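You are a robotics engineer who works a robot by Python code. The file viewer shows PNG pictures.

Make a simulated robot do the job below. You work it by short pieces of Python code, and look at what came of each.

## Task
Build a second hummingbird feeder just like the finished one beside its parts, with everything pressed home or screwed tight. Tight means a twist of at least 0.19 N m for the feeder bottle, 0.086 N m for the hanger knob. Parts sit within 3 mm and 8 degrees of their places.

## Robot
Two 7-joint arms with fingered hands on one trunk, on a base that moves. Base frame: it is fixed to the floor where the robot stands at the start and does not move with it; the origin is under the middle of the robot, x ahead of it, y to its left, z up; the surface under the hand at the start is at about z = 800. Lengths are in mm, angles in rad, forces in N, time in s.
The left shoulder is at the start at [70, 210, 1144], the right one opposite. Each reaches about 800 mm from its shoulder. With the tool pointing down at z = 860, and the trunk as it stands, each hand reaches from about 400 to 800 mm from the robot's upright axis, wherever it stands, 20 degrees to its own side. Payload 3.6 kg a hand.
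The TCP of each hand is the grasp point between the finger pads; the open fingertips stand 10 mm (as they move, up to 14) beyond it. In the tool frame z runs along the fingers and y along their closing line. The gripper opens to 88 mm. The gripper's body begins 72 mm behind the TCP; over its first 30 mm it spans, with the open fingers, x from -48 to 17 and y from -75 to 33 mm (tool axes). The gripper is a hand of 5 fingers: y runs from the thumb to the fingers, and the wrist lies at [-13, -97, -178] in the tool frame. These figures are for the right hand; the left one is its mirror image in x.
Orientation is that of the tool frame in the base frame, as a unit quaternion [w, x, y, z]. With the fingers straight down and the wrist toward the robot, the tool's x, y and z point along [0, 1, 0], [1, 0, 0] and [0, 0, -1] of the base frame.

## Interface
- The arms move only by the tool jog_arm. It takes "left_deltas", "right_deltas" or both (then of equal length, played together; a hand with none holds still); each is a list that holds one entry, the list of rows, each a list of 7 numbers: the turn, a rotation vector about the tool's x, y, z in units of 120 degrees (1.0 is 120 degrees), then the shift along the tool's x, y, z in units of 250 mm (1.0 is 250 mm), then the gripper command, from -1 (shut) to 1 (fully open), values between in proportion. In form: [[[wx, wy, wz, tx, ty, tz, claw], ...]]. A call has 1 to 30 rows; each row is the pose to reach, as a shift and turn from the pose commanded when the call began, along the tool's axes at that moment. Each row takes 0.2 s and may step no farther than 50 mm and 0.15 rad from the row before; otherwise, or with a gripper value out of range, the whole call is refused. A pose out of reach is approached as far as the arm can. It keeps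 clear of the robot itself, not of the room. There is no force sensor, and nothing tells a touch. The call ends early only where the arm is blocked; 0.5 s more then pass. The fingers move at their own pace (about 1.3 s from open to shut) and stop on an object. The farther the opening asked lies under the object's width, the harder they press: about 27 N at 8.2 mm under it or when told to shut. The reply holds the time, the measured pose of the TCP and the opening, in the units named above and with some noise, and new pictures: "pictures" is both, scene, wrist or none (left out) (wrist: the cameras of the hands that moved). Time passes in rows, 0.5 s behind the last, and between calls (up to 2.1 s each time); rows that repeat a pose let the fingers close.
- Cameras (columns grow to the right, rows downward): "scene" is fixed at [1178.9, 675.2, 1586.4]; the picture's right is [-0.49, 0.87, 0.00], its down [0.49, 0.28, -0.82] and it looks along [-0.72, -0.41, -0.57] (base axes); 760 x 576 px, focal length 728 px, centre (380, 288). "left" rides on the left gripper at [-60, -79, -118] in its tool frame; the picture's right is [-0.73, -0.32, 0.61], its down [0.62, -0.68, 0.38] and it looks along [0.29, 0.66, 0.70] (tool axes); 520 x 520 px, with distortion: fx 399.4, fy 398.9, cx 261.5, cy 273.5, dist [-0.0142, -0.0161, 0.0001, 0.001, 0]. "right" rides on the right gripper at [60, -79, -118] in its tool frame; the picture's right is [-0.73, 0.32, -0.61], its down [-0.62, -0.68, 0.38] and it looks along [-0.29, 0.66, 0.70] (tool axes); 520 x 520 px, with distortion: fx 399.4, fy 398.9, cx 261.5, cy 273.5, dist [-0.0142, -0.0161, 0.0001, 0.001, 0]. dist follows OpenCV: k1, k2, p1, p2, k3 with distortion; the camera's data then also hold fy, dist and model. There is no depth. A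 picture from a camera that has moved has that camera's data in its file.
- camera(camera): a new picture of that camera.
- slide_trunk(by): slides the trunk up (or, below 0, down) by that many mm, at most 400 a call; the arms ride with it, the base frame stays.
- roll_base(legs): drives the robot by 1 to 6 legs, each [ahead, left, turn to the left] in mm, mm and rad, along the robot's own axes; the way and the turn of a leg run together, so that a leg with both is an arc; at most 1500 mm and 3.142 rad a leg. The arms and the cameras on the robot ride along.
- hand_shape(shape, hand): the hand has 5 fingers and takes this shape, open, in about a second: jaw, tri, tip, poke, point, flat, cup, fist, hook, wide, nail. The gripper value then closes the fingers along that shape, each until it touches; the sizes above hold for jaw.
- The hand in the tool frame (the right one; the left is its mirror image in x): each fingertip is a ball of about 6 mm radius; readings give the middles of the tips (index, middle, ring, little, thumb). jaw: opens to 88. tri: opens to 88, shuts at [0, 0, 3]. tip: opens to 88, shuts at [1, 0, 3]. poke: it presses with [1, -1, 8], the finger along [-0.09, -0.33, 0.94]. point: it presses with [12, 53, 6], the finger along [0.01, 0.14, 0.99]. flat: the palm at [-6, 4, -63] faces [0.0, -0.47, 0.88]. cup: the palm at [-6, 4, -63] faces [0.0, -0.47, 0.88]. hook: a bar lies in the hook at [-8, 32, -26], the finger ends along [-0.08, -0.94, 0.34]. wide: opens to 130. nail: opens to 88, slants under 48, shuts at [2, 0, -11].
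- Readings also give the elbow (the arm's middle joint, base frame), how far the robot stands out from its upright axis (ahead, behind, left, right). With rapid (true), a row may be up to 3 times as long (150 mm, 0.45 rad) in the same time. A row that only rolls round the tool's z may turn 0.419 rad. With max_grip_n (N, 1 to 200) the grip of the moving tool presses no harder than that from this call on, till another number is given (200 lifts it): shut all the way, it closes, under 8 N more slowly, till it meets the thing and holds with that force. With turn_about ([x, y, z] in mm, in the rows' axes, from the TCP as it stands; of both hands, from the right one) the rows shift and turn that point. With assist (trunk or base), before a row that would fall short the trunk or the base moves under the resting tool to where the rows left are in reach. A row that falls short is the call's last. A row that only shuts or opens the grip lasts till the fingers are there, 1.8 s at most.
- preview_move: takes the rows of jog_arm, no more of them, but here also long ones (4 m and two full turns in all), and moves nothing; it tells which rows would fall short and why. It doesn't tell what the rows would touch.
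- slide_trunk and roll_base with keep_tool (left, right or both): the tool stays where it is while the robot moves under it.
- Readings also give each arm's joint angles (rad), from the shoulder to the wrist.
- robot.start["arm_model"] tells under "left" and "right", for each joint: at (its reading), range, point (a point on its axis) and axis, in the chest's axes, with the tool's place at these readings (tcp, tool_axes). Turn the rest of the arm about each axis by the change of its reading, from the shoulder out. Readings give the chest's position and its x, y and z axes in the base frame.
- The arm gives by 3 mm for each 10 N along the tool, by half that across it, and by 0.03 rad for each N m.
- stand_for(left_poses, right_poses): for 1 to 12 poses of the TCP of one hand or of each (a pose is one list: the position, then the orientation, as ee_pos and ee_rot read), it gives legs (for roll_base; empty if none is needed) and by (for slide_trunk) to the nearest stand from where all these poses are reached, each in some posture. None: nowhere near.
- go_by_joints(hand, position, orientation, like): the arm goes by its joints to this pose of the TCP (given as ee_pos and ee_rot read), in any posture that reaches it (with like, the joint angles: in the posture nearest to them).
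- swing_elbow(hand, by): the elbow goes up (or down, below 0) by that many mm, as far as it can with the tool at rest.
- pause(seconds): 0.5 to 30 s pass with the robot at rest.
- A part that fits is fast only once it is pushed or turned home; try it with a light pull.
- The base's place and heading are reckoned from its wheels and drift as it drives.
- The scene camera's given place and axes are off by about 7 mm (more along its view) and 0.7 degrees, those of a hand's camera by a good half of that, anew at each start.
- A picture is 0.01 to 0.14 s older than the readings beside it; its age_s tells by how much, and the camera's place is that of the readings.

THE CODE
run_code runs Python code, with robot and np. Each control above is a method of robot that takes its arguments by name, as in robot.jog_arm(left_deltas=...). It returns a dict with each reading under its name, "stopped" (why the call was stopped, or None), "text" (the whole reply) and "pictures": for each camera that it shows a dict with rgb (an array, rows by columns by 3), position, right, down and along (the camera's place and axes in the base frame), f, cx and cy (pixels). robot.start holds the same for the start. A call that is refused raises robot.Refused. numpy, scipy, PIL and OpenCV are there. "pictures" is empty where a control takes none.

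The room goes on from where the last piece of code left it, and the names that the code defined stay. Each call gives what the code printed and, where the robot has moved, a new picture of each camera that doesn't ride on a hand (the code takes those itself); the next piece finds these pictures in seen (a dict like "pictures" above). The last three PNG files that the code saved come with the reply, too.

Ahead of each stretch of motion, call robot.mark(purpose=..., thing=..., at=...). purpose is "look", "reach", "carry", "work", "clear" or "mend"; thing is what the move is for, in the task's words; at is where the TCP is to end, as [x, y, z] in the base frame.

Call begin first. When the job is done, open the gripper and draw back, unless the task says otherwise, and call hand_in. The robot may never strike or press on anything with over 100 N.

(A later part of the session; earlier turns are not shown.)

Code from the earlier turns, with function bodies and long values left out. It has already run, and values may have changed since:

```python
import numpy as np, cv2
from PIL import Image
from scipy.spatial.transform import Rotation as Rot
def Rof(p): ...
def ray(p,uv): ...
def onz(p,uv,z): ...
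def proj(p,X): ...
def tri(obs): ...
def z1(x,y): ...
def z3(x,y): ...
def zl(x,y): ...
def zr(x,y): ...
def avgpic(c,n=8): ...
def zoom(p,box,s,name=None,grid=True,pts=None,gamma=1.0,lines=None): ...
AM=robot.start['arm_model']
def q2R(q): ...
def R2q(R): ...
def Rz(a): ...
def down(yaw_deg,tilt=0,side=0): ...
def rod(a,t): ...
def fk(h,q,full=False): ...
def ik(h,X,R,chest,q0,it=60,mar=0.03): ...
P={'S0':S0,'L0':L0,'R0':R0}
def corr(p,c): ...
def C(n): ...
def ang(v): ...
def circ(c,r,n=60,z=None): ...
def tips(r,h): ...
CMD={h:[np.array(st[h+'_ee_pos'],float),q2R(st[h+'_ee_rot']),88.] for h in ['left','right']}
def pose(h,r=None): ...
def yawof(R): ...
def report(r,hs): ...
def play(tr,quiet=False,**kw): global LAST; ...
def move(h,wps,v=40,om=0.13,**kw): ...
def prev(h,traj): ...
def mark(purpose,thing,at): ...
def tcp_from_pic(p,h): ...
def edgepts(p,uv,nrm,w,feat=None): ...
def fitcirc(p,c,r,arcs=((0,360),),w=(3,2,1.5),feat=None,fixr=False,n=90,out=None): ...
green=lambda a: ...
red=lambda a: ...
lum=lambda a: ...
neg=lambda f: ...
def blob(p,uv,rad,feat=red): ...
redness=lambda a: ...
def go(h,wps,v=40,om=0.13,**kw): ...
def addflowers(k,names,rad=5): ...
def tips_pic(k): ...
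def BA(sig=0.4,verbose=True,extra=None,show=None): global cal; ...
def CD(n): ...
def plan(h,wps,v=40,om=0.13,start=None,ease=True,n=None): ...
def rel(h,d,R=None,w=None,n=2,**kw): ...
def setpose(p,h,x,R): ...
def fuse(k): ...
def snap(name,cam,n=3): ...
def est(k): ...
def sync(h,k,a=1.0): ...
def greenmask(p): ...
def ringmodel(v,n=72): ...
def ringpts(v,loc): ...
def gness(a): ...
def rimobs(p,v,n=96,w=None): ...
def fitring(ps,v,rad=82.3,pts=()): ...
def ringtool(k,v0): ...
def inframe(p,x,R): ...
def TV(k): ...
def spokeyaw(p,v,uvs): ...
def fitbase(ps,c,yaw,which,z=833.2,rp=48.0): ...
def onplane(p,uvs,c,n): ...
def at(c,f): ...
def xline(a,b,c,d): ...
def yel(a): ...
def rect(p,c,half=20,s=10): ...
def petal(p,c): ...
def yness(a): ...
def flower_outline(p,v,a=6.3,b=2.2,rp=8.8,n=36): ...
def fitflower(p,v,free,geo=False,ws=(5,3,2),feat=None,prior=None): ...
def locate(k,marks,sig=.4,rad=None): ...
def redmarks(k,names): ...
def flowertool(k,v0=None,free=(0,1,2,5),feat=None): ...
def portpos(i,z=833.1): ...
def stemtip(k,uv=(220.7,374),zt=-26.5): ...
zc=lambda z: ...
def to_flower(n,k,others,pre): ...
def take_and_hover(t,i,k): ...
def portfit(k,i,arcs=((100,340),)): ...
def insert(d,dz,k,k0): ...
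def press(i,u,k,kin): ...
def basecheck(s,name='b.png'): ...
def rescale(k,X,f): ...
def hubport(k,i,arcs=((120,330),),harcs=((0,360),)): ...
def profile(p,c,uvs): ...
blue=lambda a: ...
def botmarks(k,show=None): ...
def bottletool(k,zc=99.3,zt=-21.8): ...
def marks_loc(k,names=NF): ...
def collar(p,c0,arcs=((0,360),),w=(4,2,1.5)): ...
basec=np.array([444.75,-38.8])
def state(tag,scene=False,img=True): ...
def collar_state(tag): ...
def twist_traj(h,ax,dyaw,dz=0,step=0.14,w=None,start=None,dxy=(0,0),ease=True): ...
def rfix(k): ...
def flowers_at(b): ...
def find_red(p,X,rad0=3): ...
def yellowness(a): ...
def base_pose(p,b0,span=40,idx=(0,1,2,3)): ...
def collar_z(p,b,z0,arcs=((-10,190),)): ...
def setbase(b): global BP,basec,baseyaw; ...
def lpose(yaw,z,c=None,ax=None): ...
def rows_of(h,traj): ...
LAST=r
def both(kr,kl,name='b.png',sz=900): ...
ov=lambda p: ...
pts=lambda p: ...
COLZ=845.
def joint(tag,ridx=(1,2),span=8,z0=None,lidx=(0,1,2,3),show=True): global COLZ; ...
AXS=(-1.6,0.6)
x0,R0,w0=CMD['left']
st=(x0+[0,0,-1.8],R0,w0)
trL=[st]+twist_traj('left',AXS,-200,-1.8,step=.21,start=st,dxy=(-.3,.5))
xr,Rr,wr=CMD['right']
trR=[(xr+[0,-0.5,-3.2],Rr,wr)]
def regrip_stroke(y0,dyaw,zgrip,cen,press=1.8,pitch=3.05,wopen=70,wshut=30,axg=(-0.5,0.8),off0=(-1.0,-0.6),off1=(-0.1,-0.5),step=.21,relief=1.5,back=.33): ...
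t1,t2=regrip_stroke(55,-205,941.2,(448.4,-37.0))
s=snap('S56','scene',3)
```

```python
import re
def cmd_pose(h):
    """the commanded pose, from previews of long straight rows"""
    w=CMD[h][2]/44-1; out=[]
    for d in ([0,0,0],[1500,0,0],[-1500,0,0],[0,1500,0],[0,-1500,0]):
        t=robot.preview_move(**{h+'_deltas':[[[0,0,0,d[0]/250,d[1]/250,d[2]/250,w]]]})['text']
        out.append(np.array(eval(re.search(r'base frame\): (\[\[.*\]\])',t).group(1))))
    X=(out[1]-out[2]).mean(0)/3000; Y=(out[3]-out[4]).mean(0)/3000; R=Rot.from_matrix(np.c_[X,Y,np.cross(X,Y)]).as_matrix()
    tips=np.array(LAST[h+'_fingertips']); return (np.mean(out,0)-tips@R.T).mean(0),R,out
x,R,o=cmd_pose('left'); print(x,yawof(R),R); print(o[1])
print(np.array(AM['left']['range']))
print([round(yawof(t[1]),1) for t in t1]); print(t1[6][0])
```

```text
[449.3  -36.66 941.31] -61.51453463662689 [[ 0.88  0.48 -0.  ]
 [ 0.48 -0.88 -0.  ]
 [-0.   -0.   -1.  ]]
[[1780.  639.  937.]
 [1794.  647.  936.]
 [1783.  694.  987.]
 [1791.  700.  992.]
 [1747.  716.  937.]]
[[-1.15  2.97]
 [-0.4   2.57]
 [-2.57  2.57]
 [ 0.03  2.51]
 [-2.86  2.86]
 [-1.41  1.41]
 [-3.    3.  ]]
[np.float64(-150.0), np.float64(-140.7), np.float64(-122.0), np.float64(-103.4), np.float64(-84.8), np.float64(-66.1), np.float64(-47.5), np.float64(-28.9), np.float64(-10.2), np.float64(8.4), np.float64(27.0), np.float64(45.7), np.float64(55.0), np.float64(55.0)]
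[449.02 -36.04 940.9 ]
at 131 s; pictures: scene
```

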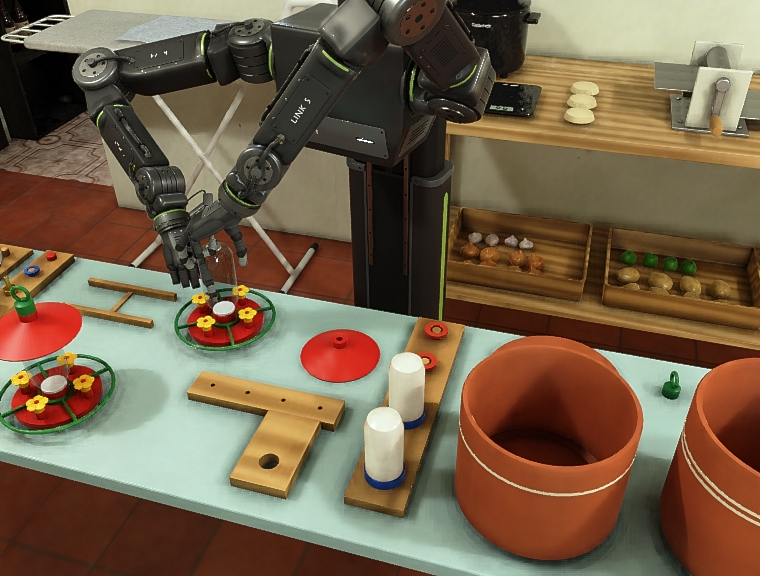

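```python
CMD['left']=[np.array([449.3,-36.66,941.3]),down(yawof(R)),70]
for step in (.33,.2,.14,.07):
    t=twist_traj('left',(-.5,.8),116.5,0,step=step); print(step,len(t)); print(robot.preview_move(left_deltas=[rows_of('left',t[:30])])['text'].split('\n')[0])
ch=np.array(LAST['chest position']); qn=np.array(LAST['left_joint angles'])
def selfmotion(h,X,R,q0,ch,n=40,ds=.08):
    res=[]
    for sgn in (1,-1):
        q,e=ik(h,X,R,ch,q0,mar=0.0); pv=None; L=[]
        for i in range(n):
            x,r,Pj,A=fk(h,q,True); J=np.vstack([np.cross(A,x-Pj).T/300,A.T]); nv=np.linalg.svd(J)[2][-1]
            nv*=np.sign(nv@pv) if pv is not None else sgn*np.sign(nv[2]); pv=nv
            q2,e=ik(h,X,R,ch,q+ds*nv,mar=0.0)
            if e>3e-3 or np.linalg.norm(q2-q)<ds*.3: break
            q=q2; L.append((q,fk(h,q,True)[2][3]+ch))
        res=L[::-1]+res if sgn<0 else L
    return res
for yaw in (-61.5,-30,0,55):
    q0=qn if yaw<-50 else [2.15,-0.02,-2.13,1.94,1.41,-1.26,2.29]
    L=selfmotion('left',np.array([448.,-38,941]),down(yaw),q0,ch); print(yaw)
    for q,e in L[::4]: print('  ',np.round(q,2),np.round(e))
```

```text
0.33 8
every row is in reach
0.2 12
every row is in reach
0.14 16
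every row is in reach
0.07 31
every row is in reach
-61.5
   [ 2.35  0.06 -2.57  1.98  2.09  0.01  0.26] [ 304.  209. 1341.]
   [ 2.35  0.06 -2.56  1.98  2.37  0.01 -0.01] [ 304.  210. 1341.]
   [ 2.35  0.06 -2.56  1.98  2.6   0.01 -0.24] [ 305.  211. 1341.]
   [ 2.35  0.06 -2.56  1.98  2.82  0.01 -0.47] [ 305.  211. 1340.]
-30
   [ 2.47 -0.14 -2.57  2.07  0.74 -0.31  2.28] [ 275.  151. 1363.]
   [ 2.41 -0.05 -2.5   2.07  0.89 -0.39  2.06] [ 290.  176. 1354.]
   [ 2.32  0.07 -2.41  2.07  0.99 -0.52  1.85] [ 309.  209. 1335.]
   [ 2.19  0.19 -2.28  2.07  1.04 -0.67  1.68] [ 329.  244. 1305.]
   [ 2.    0.32 -2.09  2.07  1.03 -0.87  1.51] [ 347.  280. 1255.]
   [ 1.83  0.39 -1.91  2.07  1.   -1.03  1.4 ] [ 356.  299. 1209.]
   [ 1.66  0.43 -1.73  2.07  0.96 -1.18  1.28] [ 360.  311. 1162.]
   [ 1.47  0.44 -1.55  2.07  0.9  -1.32  1.18] [ 358.  314. 1115.]
0
   [ 2.61 -0.4  -2.56  2.02  1.42 -0.4   2.32] [ 231.   74. 1367.]
   [ 2.5  -0.26 -2.48  2.02  1.37 -0.58  2.25] [ 263.  112. 1362.]
   [ 2.37 -0.11 -2.37  2.02  1.31 -0.78  2.18] [ 296.  154. 1343.]
   [ 2.22  0.02 -2.24  2.02  1.24 -0.97  2.1 ] [ 325.  192. 1313.]
   [ 2.02  0.15 -2.06  2.02  1.15 -1.2   2.  ] [ 352.  229. 1264.]
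   [ 1.85  0.22 -1.91  2.02  1.06 -1.37  1.91] [ 365.  250. 1218.]
55
   [ 2.37 -0.4  -2.41  1.66  2.1  -1.13  2.46] [ 277.   72. 1323.]
   [ 2.24 -0.28 -2.29  1.66  1.93 -1.29  2.54] [ 307.  102. 1306.]
at 131 s; pictures: scene
```

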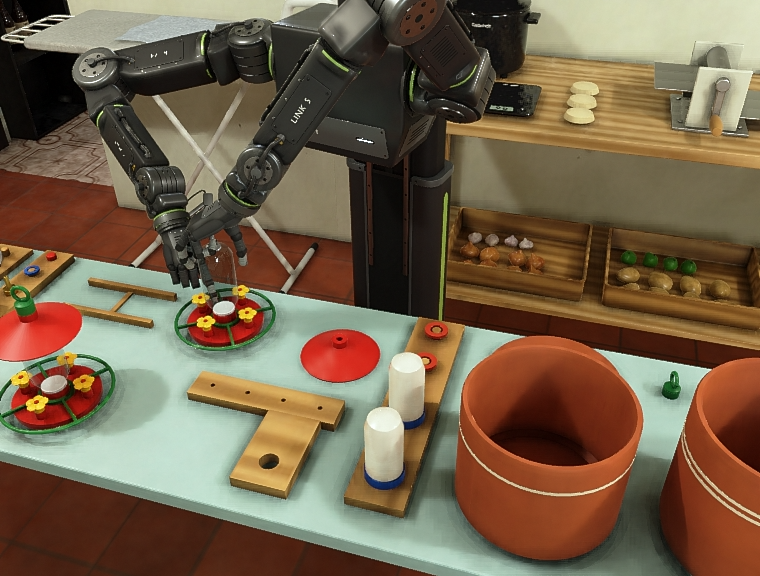

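```python
x0,R0,_=CMD['left']; a=np.array([-.5,.8,0]); cen=np.array([447.3,-38.6])
st=(np.r_[cen-[0.2,0.6],941.3]-R0@a,R0,78)
print(st[0]-x0)
t=[st]+twist_traj('left',a[:2],50-yawof(R0),0,step=.17,start=st,dxy=(1.2,1.2))
txt=robot.preview_move(left_deltas=[rows_of('left',t)])['text']; print(txt)
if txt.startswith('every row'):
    mark('reach','feeder bottle',t[-1][0]); play({'left':t}); print([l for l in LAST['text'].split('\n') if 'reach' in l or 'elbow' in l])
    snap('R57','right',3); snap('L57','left',3)
    v=joint('57',span=12); xl,Rl=est('L57'); bottletool('L57',zc=xl[2]+1.4-COLZ,zt=xl[2]+1.4-COLZ-121.1)
```

```text
[-2.14 -1.6   0.  ]
every row is in reach
left fingertips at the last pose, as now bent (base frame): [[480.0, -12.0, 938.0], [467.0, -2.0, 937.0], [427.0, -29.0, 988.0], [419.0, -24.0, 993.0], [420.0, -70.0, 938.0]]
left t=135.7 pos [447.  -39.8 940.8] yaw 50.0 dpos [-0.4  -1.51 -0.5 ] drot(mrad) [-2.  1.  0.] w 77.9 q [2.15, -0.18, -2.17, 1.71, 1.74, -1.4, 2.55] stopped None
['left_elbow: [327.8, 132.7, 1285.6]', 'right_elbow: [212.0, -475.3, 1084.0]']
base [447.66 -38.62   2.68] collar z 842.84 res [('l', 0, 0.4), ('l', 1, 0.1), ('l', 2, 1.0), ('l', 3, 0.6), ('r', 1, 1.1), ('r', 2, 1.5), ('l', 4, 0.4), ('r', 4, 0.2)]
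left tcp [447.54 -38.79 942.15] give [ 0.14 -0.5   0.85] rot give [-2.4 -0.1  0.6] ('axis in tool', array([ 0.17,  0.38, 99.31]))
right tcp [ 403.65 -132.28  814.77] give [-2.32 -1.88  2.97] rot give [20.2 -7.7  1.7] ('tip', array([422.17, -82.56, 823.4 ]))
L57 collar (y,x,up) [   1.03    0.74 -100.71] 18.17 top [ 2.42 -2.42 20.39] 0.25
at 136 s; pictures: scene, a.png
```

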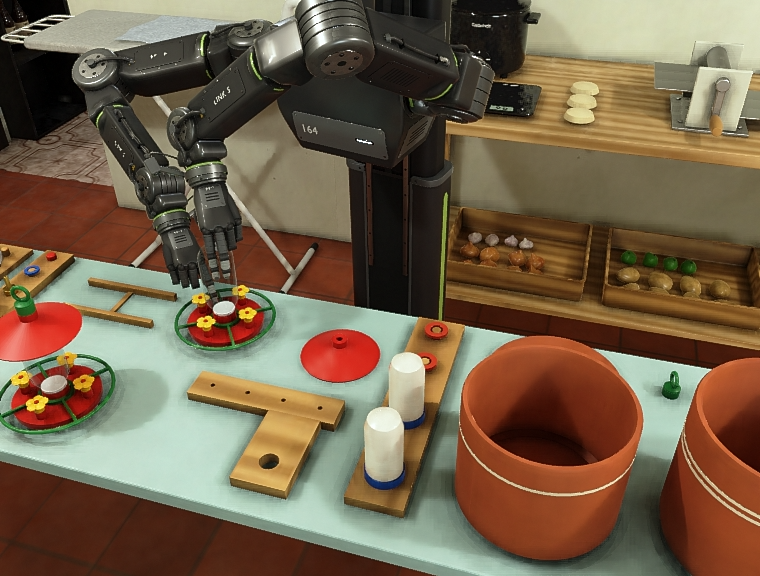

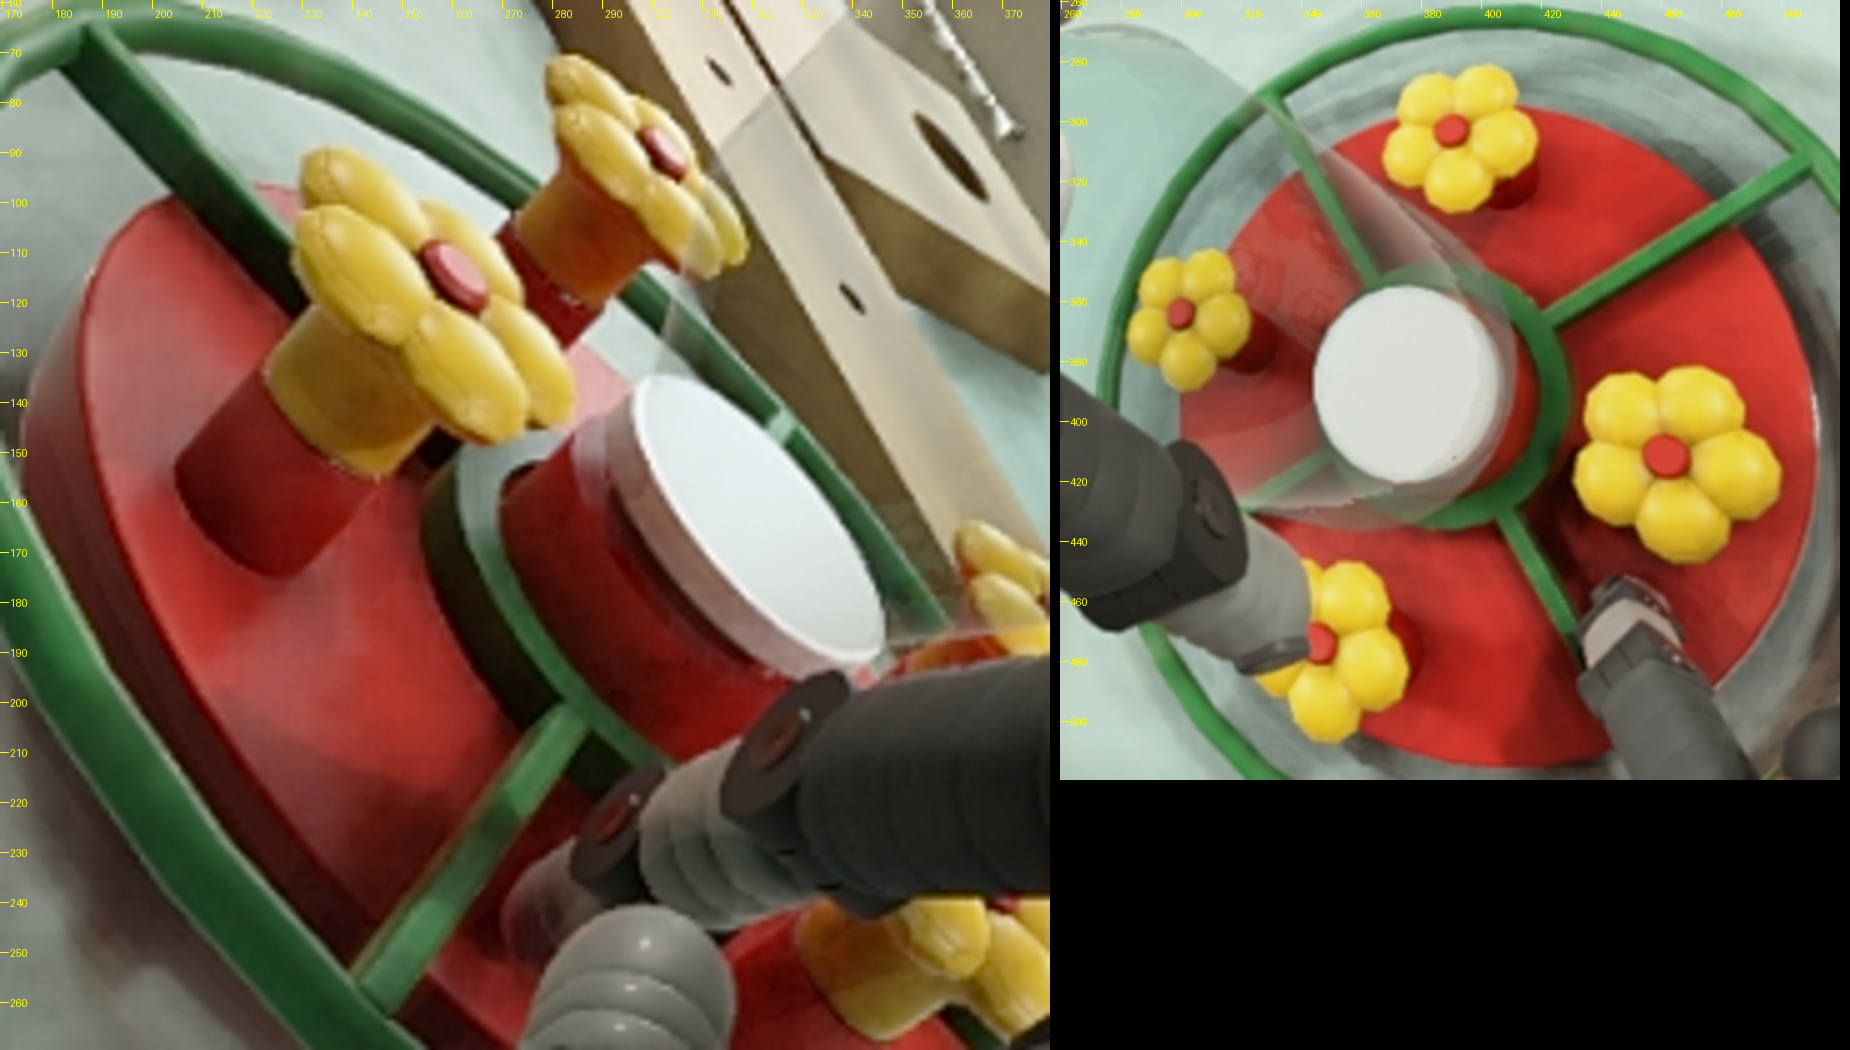

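```python
COLZ=843.5
x0,R0,_=CMD['left']; st=(x0+[0,0,-1.8],R0,30)
t=[(x0,R0,30),st]+twist_traj('left',(-.3,.7),-195,-1.65,step=.2,start=st,dxy=(-.2,-.1))
txt=robot.preview_move(left_deltas=[rows_of('left',t)])['text']; print(txt)
if txt.startswith('every row'):
    mark('work','feeder bottle',t[-1][0]); play({'left':t}); print([l for l in LAST['text'].split('\n') if 'reach' in l or 'elbow' in l])
    snap('R58','right',3); snap('L58','left',3)
    v=joint('58',span=12,ridx=(1,),z0=841.9)
```

```text
every row is in reach
left fingertips at the last pose, as now bent (base frame): [[407.0, -57.0, 935.0], [416.0, -70.0, 935.0], [465.0, -51.0, 985.0], [472.0, -59.0, 990.0], [486.0, -11.0, 935.0]]
left t=141.3 pos [448.8 -37.1 938.3] yaw -144.9 dpos [0.17 0.79 0.45] drot(mrad) [-3.  4.  2.] w 45.6 q [1.68, 0.22, -1.8, 1.34, 2.39, -1.35, -1.58] stopped None
['left_elbow: [373.5, 250.2, 1163.1]', 'right_elbow: [212.0, -475.3, 1084.0]']
base [449.61 -36.86   1.27] collar z 841.53 res [('l', 0, 0.2), ('l', 1, 0.2), ('l', 2, 0.4), ('l', 3, 0.2), ('l', 4, 0.2), ('r', 4, 0.1)]
left tcp [448.69 -36.72 939.42] give [0.06 1.17 1.57] rot give [-2.5  4.8  1.4] ('axis in tool', array([ 0.71, -1.2 , 97.88]))
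right tcp [ 404.28 -131.17  815.18] give [-1.69 -0.77  3.38] rot give [18.4 -6.2  3.5] ('tip', array([422.72, -81.4 , 823.68]))
at 141 s; pictures: scene, a.png
```

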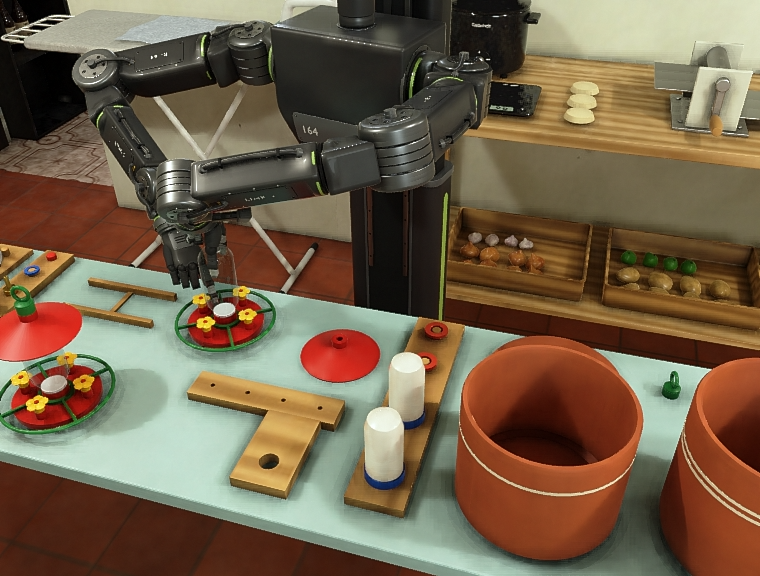

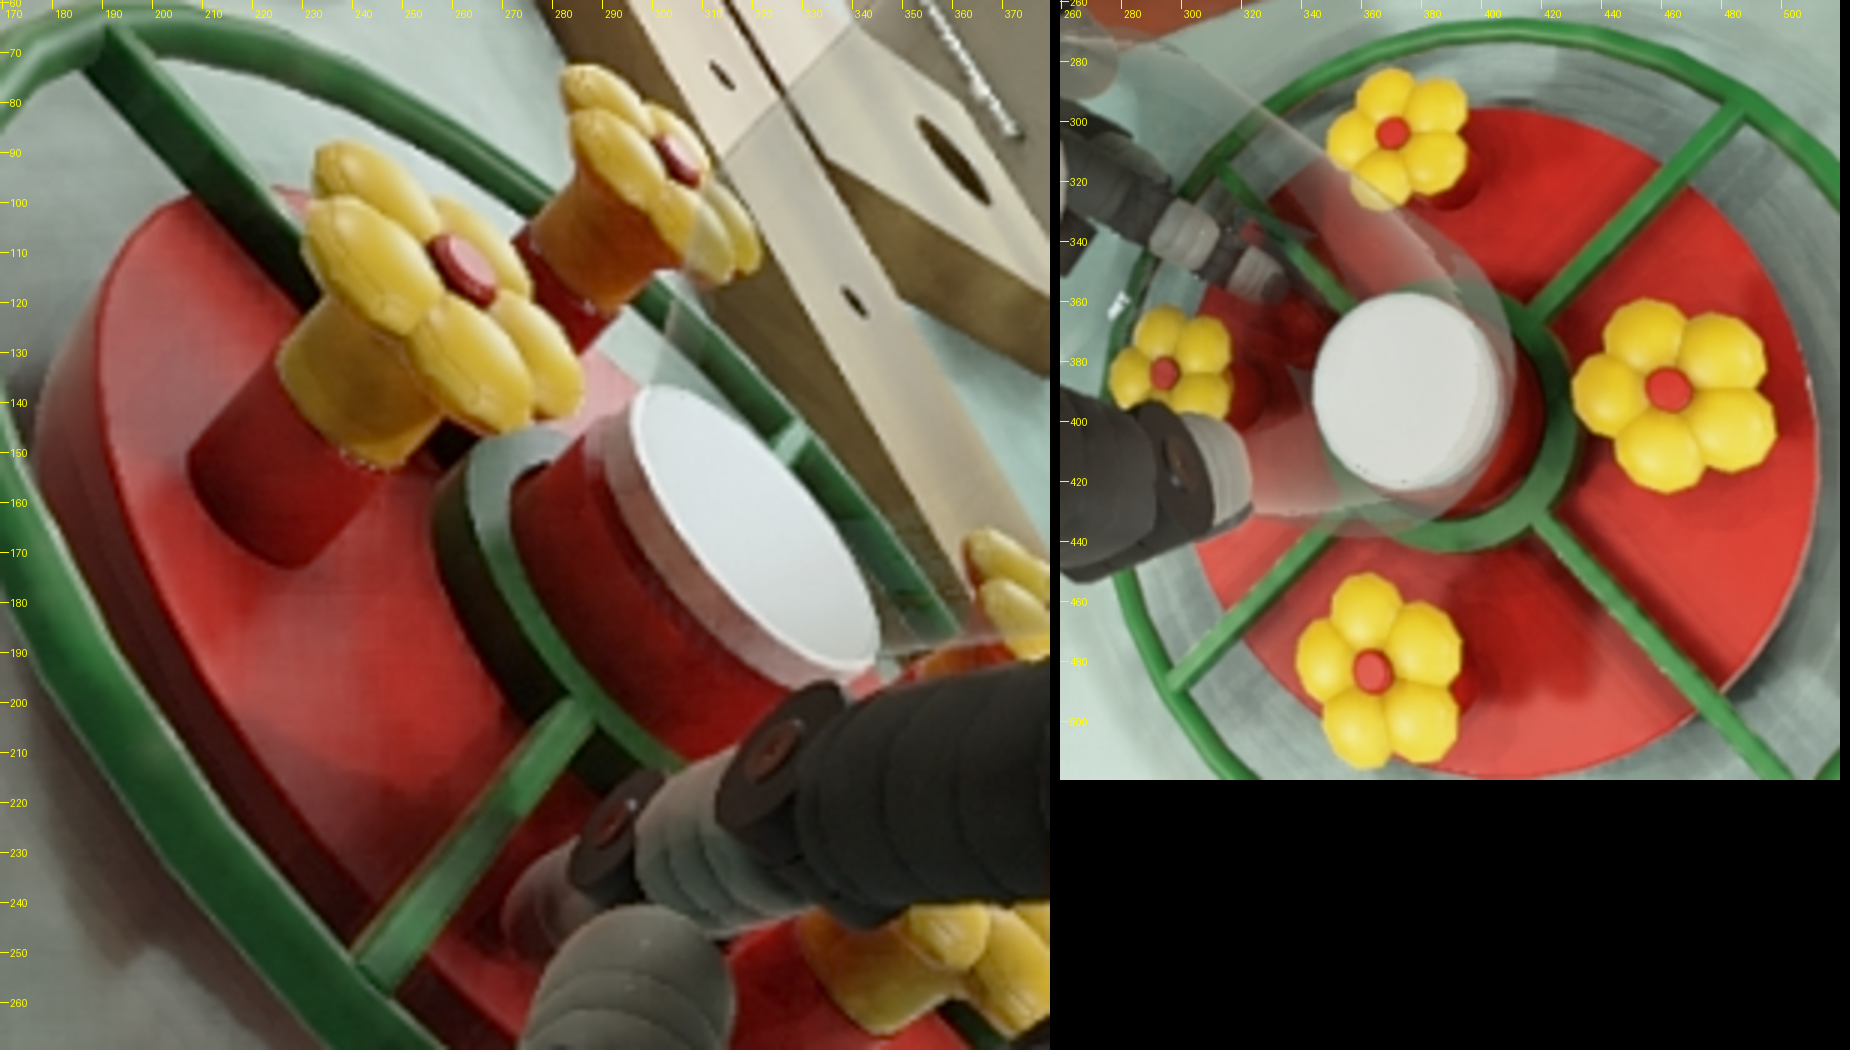

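```python
import cv2
def tm(k0,k1,box,R=12):
    a=P[k0]['rgb'].astype('float32'); b=P[k1]['rgb'].astype('float32'); x0,y0,x1,y1=box; S=4
    A=cv2.resize(a[y0:y1,x0:x1],None,fx=S,fy=S,interpolation=cv2.INTER_CUBIC); B=cv2.resize(b[y0-R:y1+R,x0-R:x1+R],None,fx=S,fy=S,interpolation=cv2.INTER_CUBIC)
    r=cv2.matchTemplate(B,A,cv2.TM_CCOEFF_NORMED); j,i=np.unravel_index(r.argmax(),r.shape); return np.array([i,j])/S-R,r.max()
pr=CD('R55'); up=proj(pr,np.r_[basec,843.])-proj(pr,np.r_[basec,842.]); print('px per mm',up)
def gap(k):
    c,q=tm('R55',k,(297,131,349,180)); h1,q1=tm('R55',k,(254,146,282,190)); h2,q2=tm('R55',k,(268,190,298,214)); d=c-(h1+h2)/2
    return k,c,h1,h2,round(float(d@up/(up@up)),2),round(float(q),2),round(float(q1),2),round(float(q2),2)
for k in ['R54','R56','R57','R58']: print(gap(k))
t1,t2=regrip_stroke(55,-150,939.6,(448.6,-37.3),wopen=76,off0=(-.2,-.8),off1=(0.1,0.3),back=.26,axg=(-.2,.7))
print(len(t1),len(t2)); print(robot.preview_move(left_deltas=[rows_of('left',t1)])['text'])
```

```text
px per mm [ 1.46 -1.29]
('R54', array([ 2.5, -2. ]), array([0.  , 0.25]), array([-0.5 ,  0.25]), 1.82, 0.97, 0.99, 0.99)
('R56', array([-3.,  5.]), array([-3.5 ,  5.25]), array([-4.  ,  5.25]), 0.37, 0.96, 0.98, 0.97)
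('R57', array([-1.25,  1.25]), array([-1.75,  1.5 ]), array([-2.  ,  1.25]), 0.28, 0.98, 0.99, 0.99)
('R58', array([-1.75,  3.75]), array([0.5 , 1.25]), array([-1.,  0.]), -1.64, 0.94, 0.98, 0.98)
17 15
every row is in reach
left fingertips at the last pose, as now bent (base frame): [[471.0, -18.0, 936.0], [459.0, -8.0, 935.0], [429.0, -28.0, 994.0], [420.0, -23.0, 998.0], [429.0, -62.0, 937.0]]
at 141 s; pictures: scene
```

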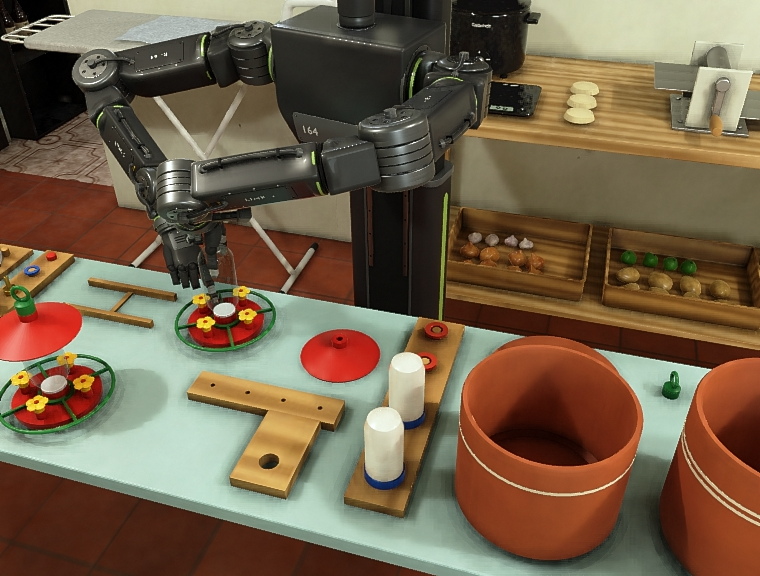

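```python
def short(): return LAST['stopped'] or 'out of reach' in LAST['text']
mark('work','feeder bottle',t2[-1][0])
play({'left':t1})
if not short() and 44<LAST['left_grip_width']<49.5:
    print(LAST['left_fingertips'])
    txt=robot.preview_move(left_deltas=[rows_of('left',t2)])['text']; print(txt.split('\n')[0])
    if txt.startswith('every row'): play({'left':t2})
else: print(LAST['text'])
print(LAST['left_fingertips'])
snap('R59','right',3); snap('L59','left',3)
v=joint('59',span=12,ridx=(1,),z0=840.4); print(gap('R59'))
```

```text
left t=146.9 pos [447.4 -36.7 939.7] yaw 55.0 dpos [-0.83  0.26  0.1 ] drot(mrad) [ 1.  4. -0.] w 45.9 q [2.15, -0.2, -2.19, 1.66, 1.81, -1.42, 2.58] stopped None
[[-9.0, 28.8, 3.7], [7.5, 29.1, 2.7], [21.2, -6.0, -52.0], [30.3, -5.7, -57.7], [0.6, -31.2, 2.1]]
every row is in reach
left t=150.5 pos [448.5 -37.7 937.9] yaw -94.9 dpos [-0.26 -0.78  1.37] drot(mrad) [0. 2. 1.] w 46.0 q [1.76, 0.46, -1.88, 1.76, 2.05, -0.74, -0.59] stopped None
[[-6.5, 30.1, 2.6], [7.9, 29.9, 2.4], [20.8, -4.2, -54.6], [31.3, -3.7, -59.1], [0.6, -31.2, 2.1]]
base [447.66 -36.86   2.91] collar z 840.68 res [('l', 0, 2.1), ('l', 1, 0.5), ('l', 2, 0.4), ('l', 3, 0.4), ('r', 1, 0.1), ('l', 4, 0.4), ('r', 4, 0.0)]
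left tcp [448.73 -37.19 937.87] give [-0.03 -0.27  1.34] rot give [-0.5  1.7  0.4] ('axis in tool', array([-0.94, -0.3 , 97.19]))
right tcp [ 404.   -131.02  815.62] give [-1.97 -0.62  3.82] rot give [20.4 -6.8  3.8] ('tip', array([422.87, -81.31, 823.56]))
('R59', array([-5.75,  4.5 ]), array([-2.,  1.]), array([-2.25,  0.5 ]), -2.67, 0.89, 0.99, 0.98)
at 151 s; pictures: scene, a.png
```

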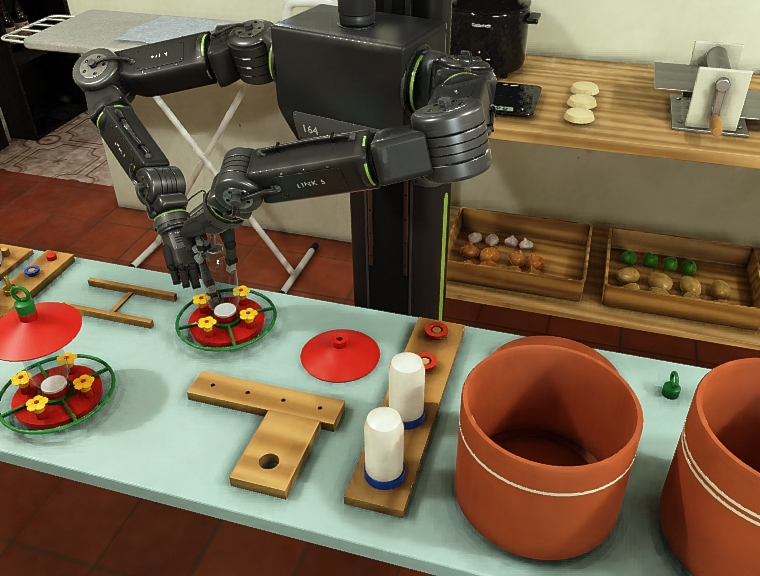

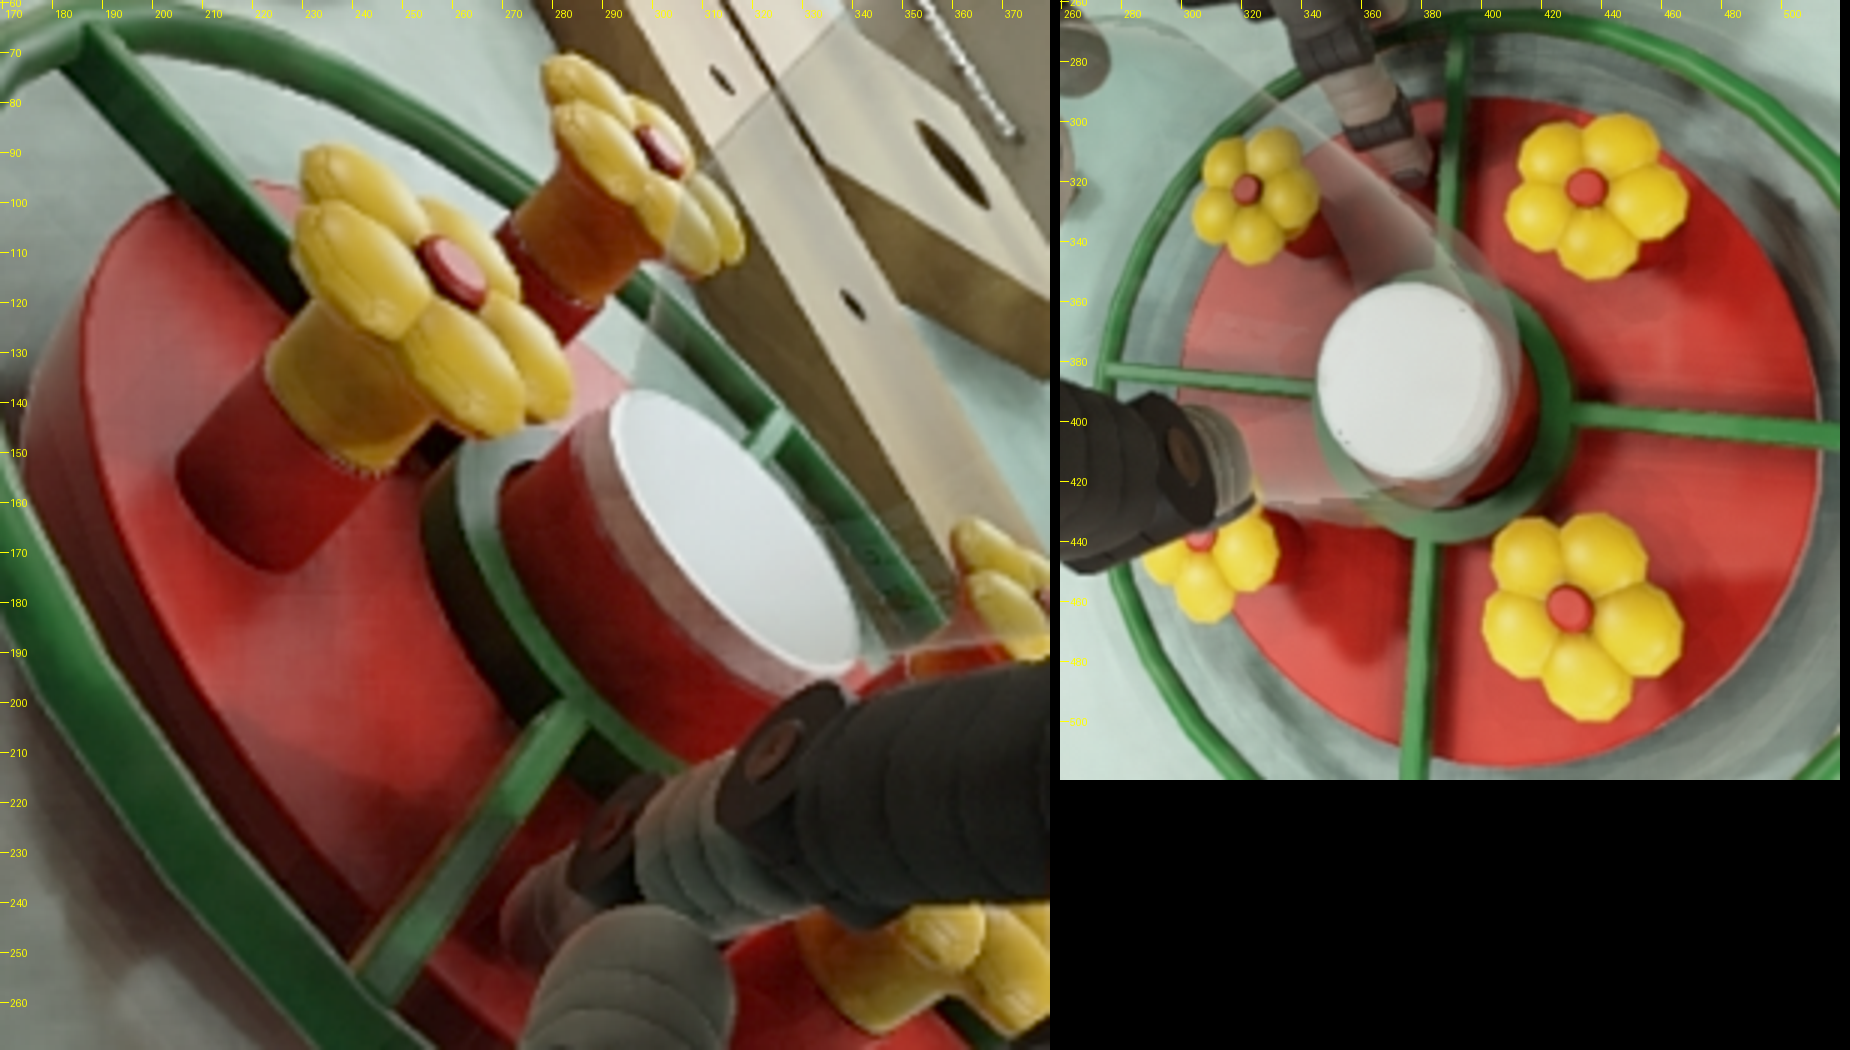

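```python
def meanpose(h,cam,n=8):
    xs=[];Rs=[]
    for i in range(n):
        r=robot.camera(camera=cam); p=r['pictures'][cam]; x,R=tcp_from_pic(p,h); xs.append(x); Rs.append(R)
    R=Rot.from_matrix(Rs); return np.mean(xs,0)-CMD[h][0],(R.mean()*Rot.from_matrix(CMD[h][1]).inv()).as_rotvec()*1000,np.std((R*R.mean().inv()).as_rotvec()*1000,0)
print(meanpose('left','left',4))
t=twist_traj('left',(-.6,.3),-28,-.25,step=.12)
mark('work','feeder bottle',t[-1][0]); play({'left':t})
print(LAST['left_fingertips'])
snap('R60','right',3); snap('L60','left',3)
v=joint('60',span=12,ridx=(1,),z0=840.2); print(gap('R60'))
def studs(ks,name='b.png',box=(175,255,295,375),sc=7):
    W=Image.new('RGB',(len(ks)*(box[2]-box[0])*sc,(box[3]-box[1])*sc))
    for i,k in enumerate(ks): W.paste(zoom(C(k),box,sc,gamma=.7),(i*(box[2]-box[0])*sc,0))
    W.save(name)
studs(['L59','L60'])
```

```text
(array([0.6 , 0.71, 0.48]), array([ 0.48,  0.88, -0.31]), array([0., 0., 0.]))
left t=152.3 pos [448.7 -37.6 937.6] yaw -122.5 dpos [-0.1  -0.36  1.32] drot(mrad) [-1. -2.  8.] w 45.8 q [1.61, 0.36, -1.72, 1.52, 2.2, -1.11, -1.16] stopped None
[[-5.7, 29.7, 3.4], [7.6, 28.8, 2.6], [20.8, -4.2, -54.6], [31.3, -3.7, -59.1], [-0.9, -31.5, 3.0]]
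base [448.71 -37.51  -2.11] collar z 840.34 res [('l', 0, 0.2), ('l', 1, 0.3), ('l', 2, 0.5), ('l', 3, 0.1), ('l', 4, 0.1), ('r', 4, 0.1)]
left tcp [449.47 -38.17 937.81] give [ 0.66 -0.93  1.53] rot give [ 0.1 -1.6  9.1] ('axis in tool', array([-1.12, -0.06, 97.47]))
right tcp [ 402.91 -131.11  815.37] give [-3.06 -0.71  3.57] rot give [20.3 -7.6  7.3] ('tip', array([421.22, -80.46, 823.92]))
('R60', array([-2.75,  7.25]), array([0.25, 2.5 ]), array([-2.75, -1.25]), -2.83, 0.9, 0.93, 0.93)
at 152 s; pictures: scene, a.png, b.png
```

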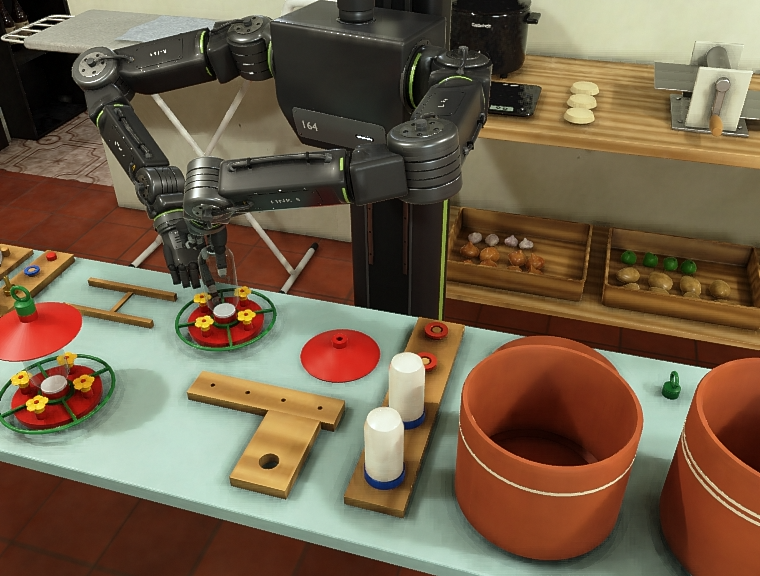

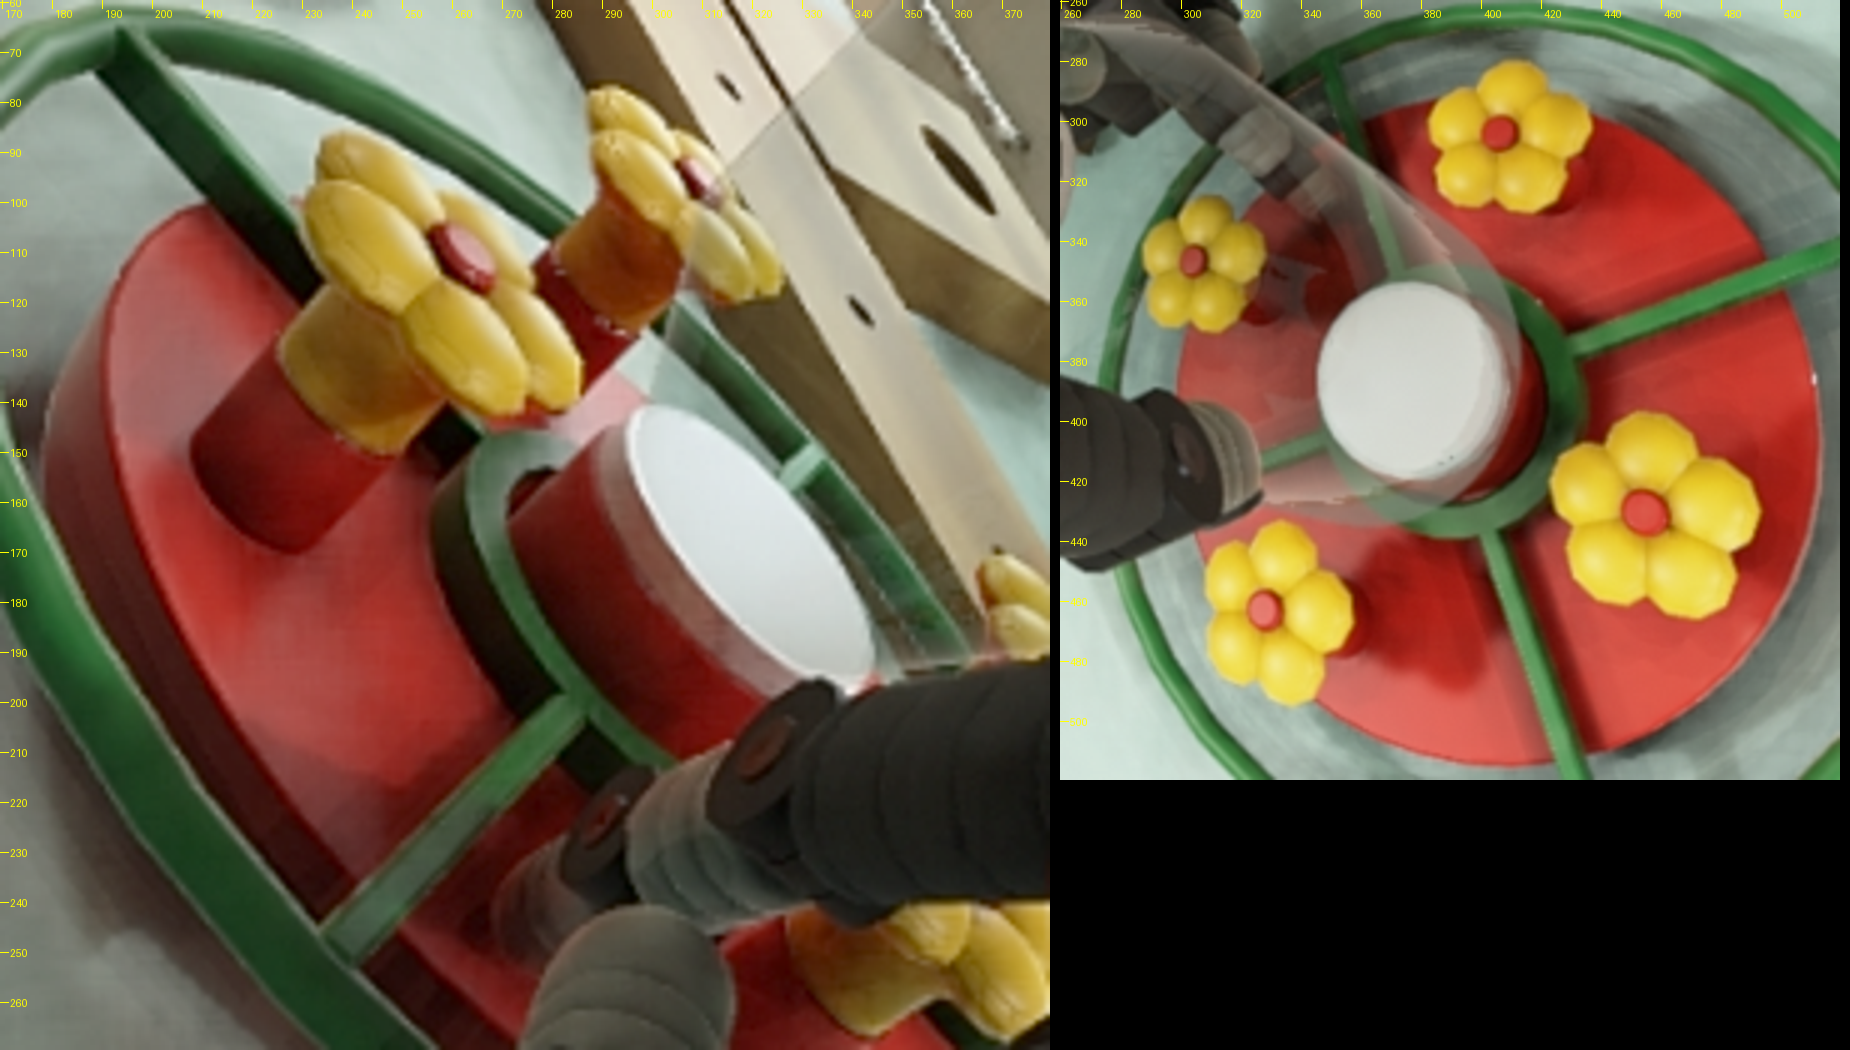

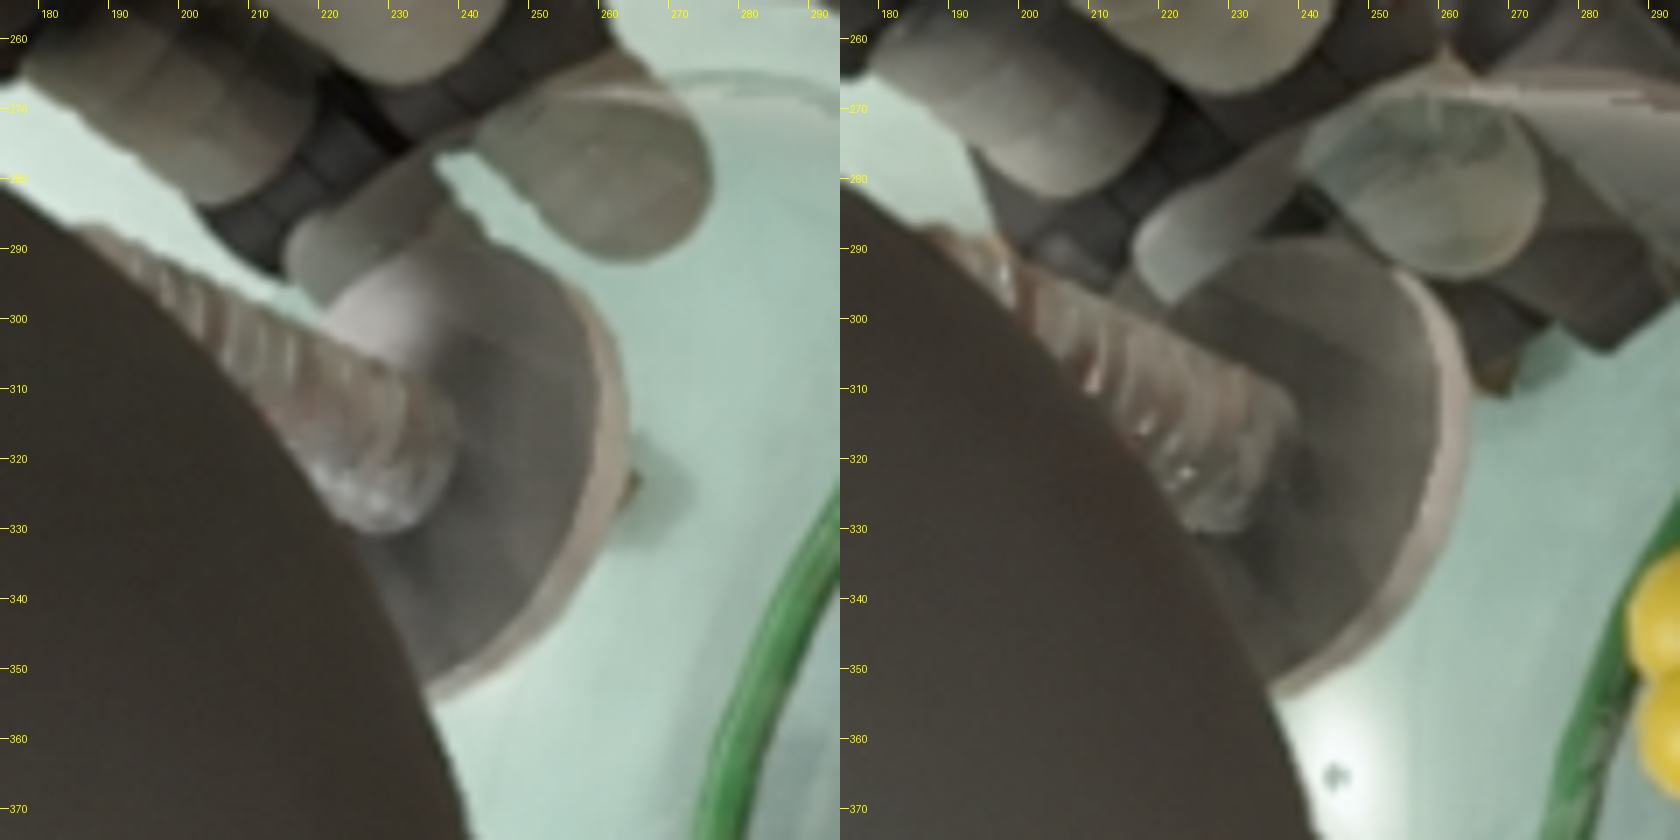

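```python
x0,R0,w0=CMD['left']; st=(x0+[0,0,-3.2],R0,w0)
trL=[(x0+[0,0,-1.6],R0,w0),st]+twist_traj('left',(-.8,.2),-12,-.1,step=.07,start=st)
xr,Rr,wr=CMD['right']; trR=[(xr+[0.5,-0.3,-1.0],Rr,wr),(xr+[1.0,-0.6,-2.0],Rr,wr)]
mark('work','feeder bottle',trL[-1][0]); play({'left':trL,'right':trR},max_grip_n=22)
print(LAST['left_fingertips'],LAST['right_fingertips'][0])
snap('R61','right',3); snap('L61','left',3)
v=joint('61',span=14,ridx=(1,),z0=840.2); print(gap('R61'))
studs(['L60','L61'])
```

```text
left t=154.0 pos [449.3 -38.2 936.2] yaw -134.4 dpos [ 0.57 -0.8   3.22] drot(mrad) [-4. -5. 10.] w 43.3 q [1.58, 0.3, -1.68, 1.42, 2.23, -1.27, -1.36] stopped None
right t=154.0 pos [ 402.4 -129.5  815.3] yaw 56.6 dpos [-4.57  1.5   5.5 ] drot(mrad) [25. -8. 12.] w 0.0 q [1.24, 1.14, -1.83, 2.19, 0.81, -0.43, 0.39] stopped None
[[-5.6, 29.2, 2.9], [8.5, 29.0, 3.4], [20.8, -4.2, -54.6], [31.3, -3.7, -59.1], [1.7, -30.5, 2.4]] [11.4, 53.4, 0.5]
base [450.67 -37.76  -5.24] collar z 840.25 res [('l', 0, 0.2), ('l', 1, 0.3), ('l', 2, 0.4), ('l', 3, 0.1), ('l', 4, 0.1), ('r', 4, 0.0)]
left tcp [449.78 -37.74 936.54] give [ 1.05 -0.34  3.56] rot give [-4.4 -2.6 11.2] ('axis in tool', array([ 0.17, -0.73, 96.3 ]))
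right tcp [ 402.96 -130.44  814.82] give [-4.01  0.56  5.03] rot give [25.2 -8.3 11. ] ('tip', array([422.5 , -80.14, 823.19]))
('R61', array([ 1.  , 10.75]), array([2.5, 5. ]), array([-2.25, -1.  ]), -2.64, 0.92, 0.82, 0.89)
at 154 s; pictures: scene, a.png, b.png
```

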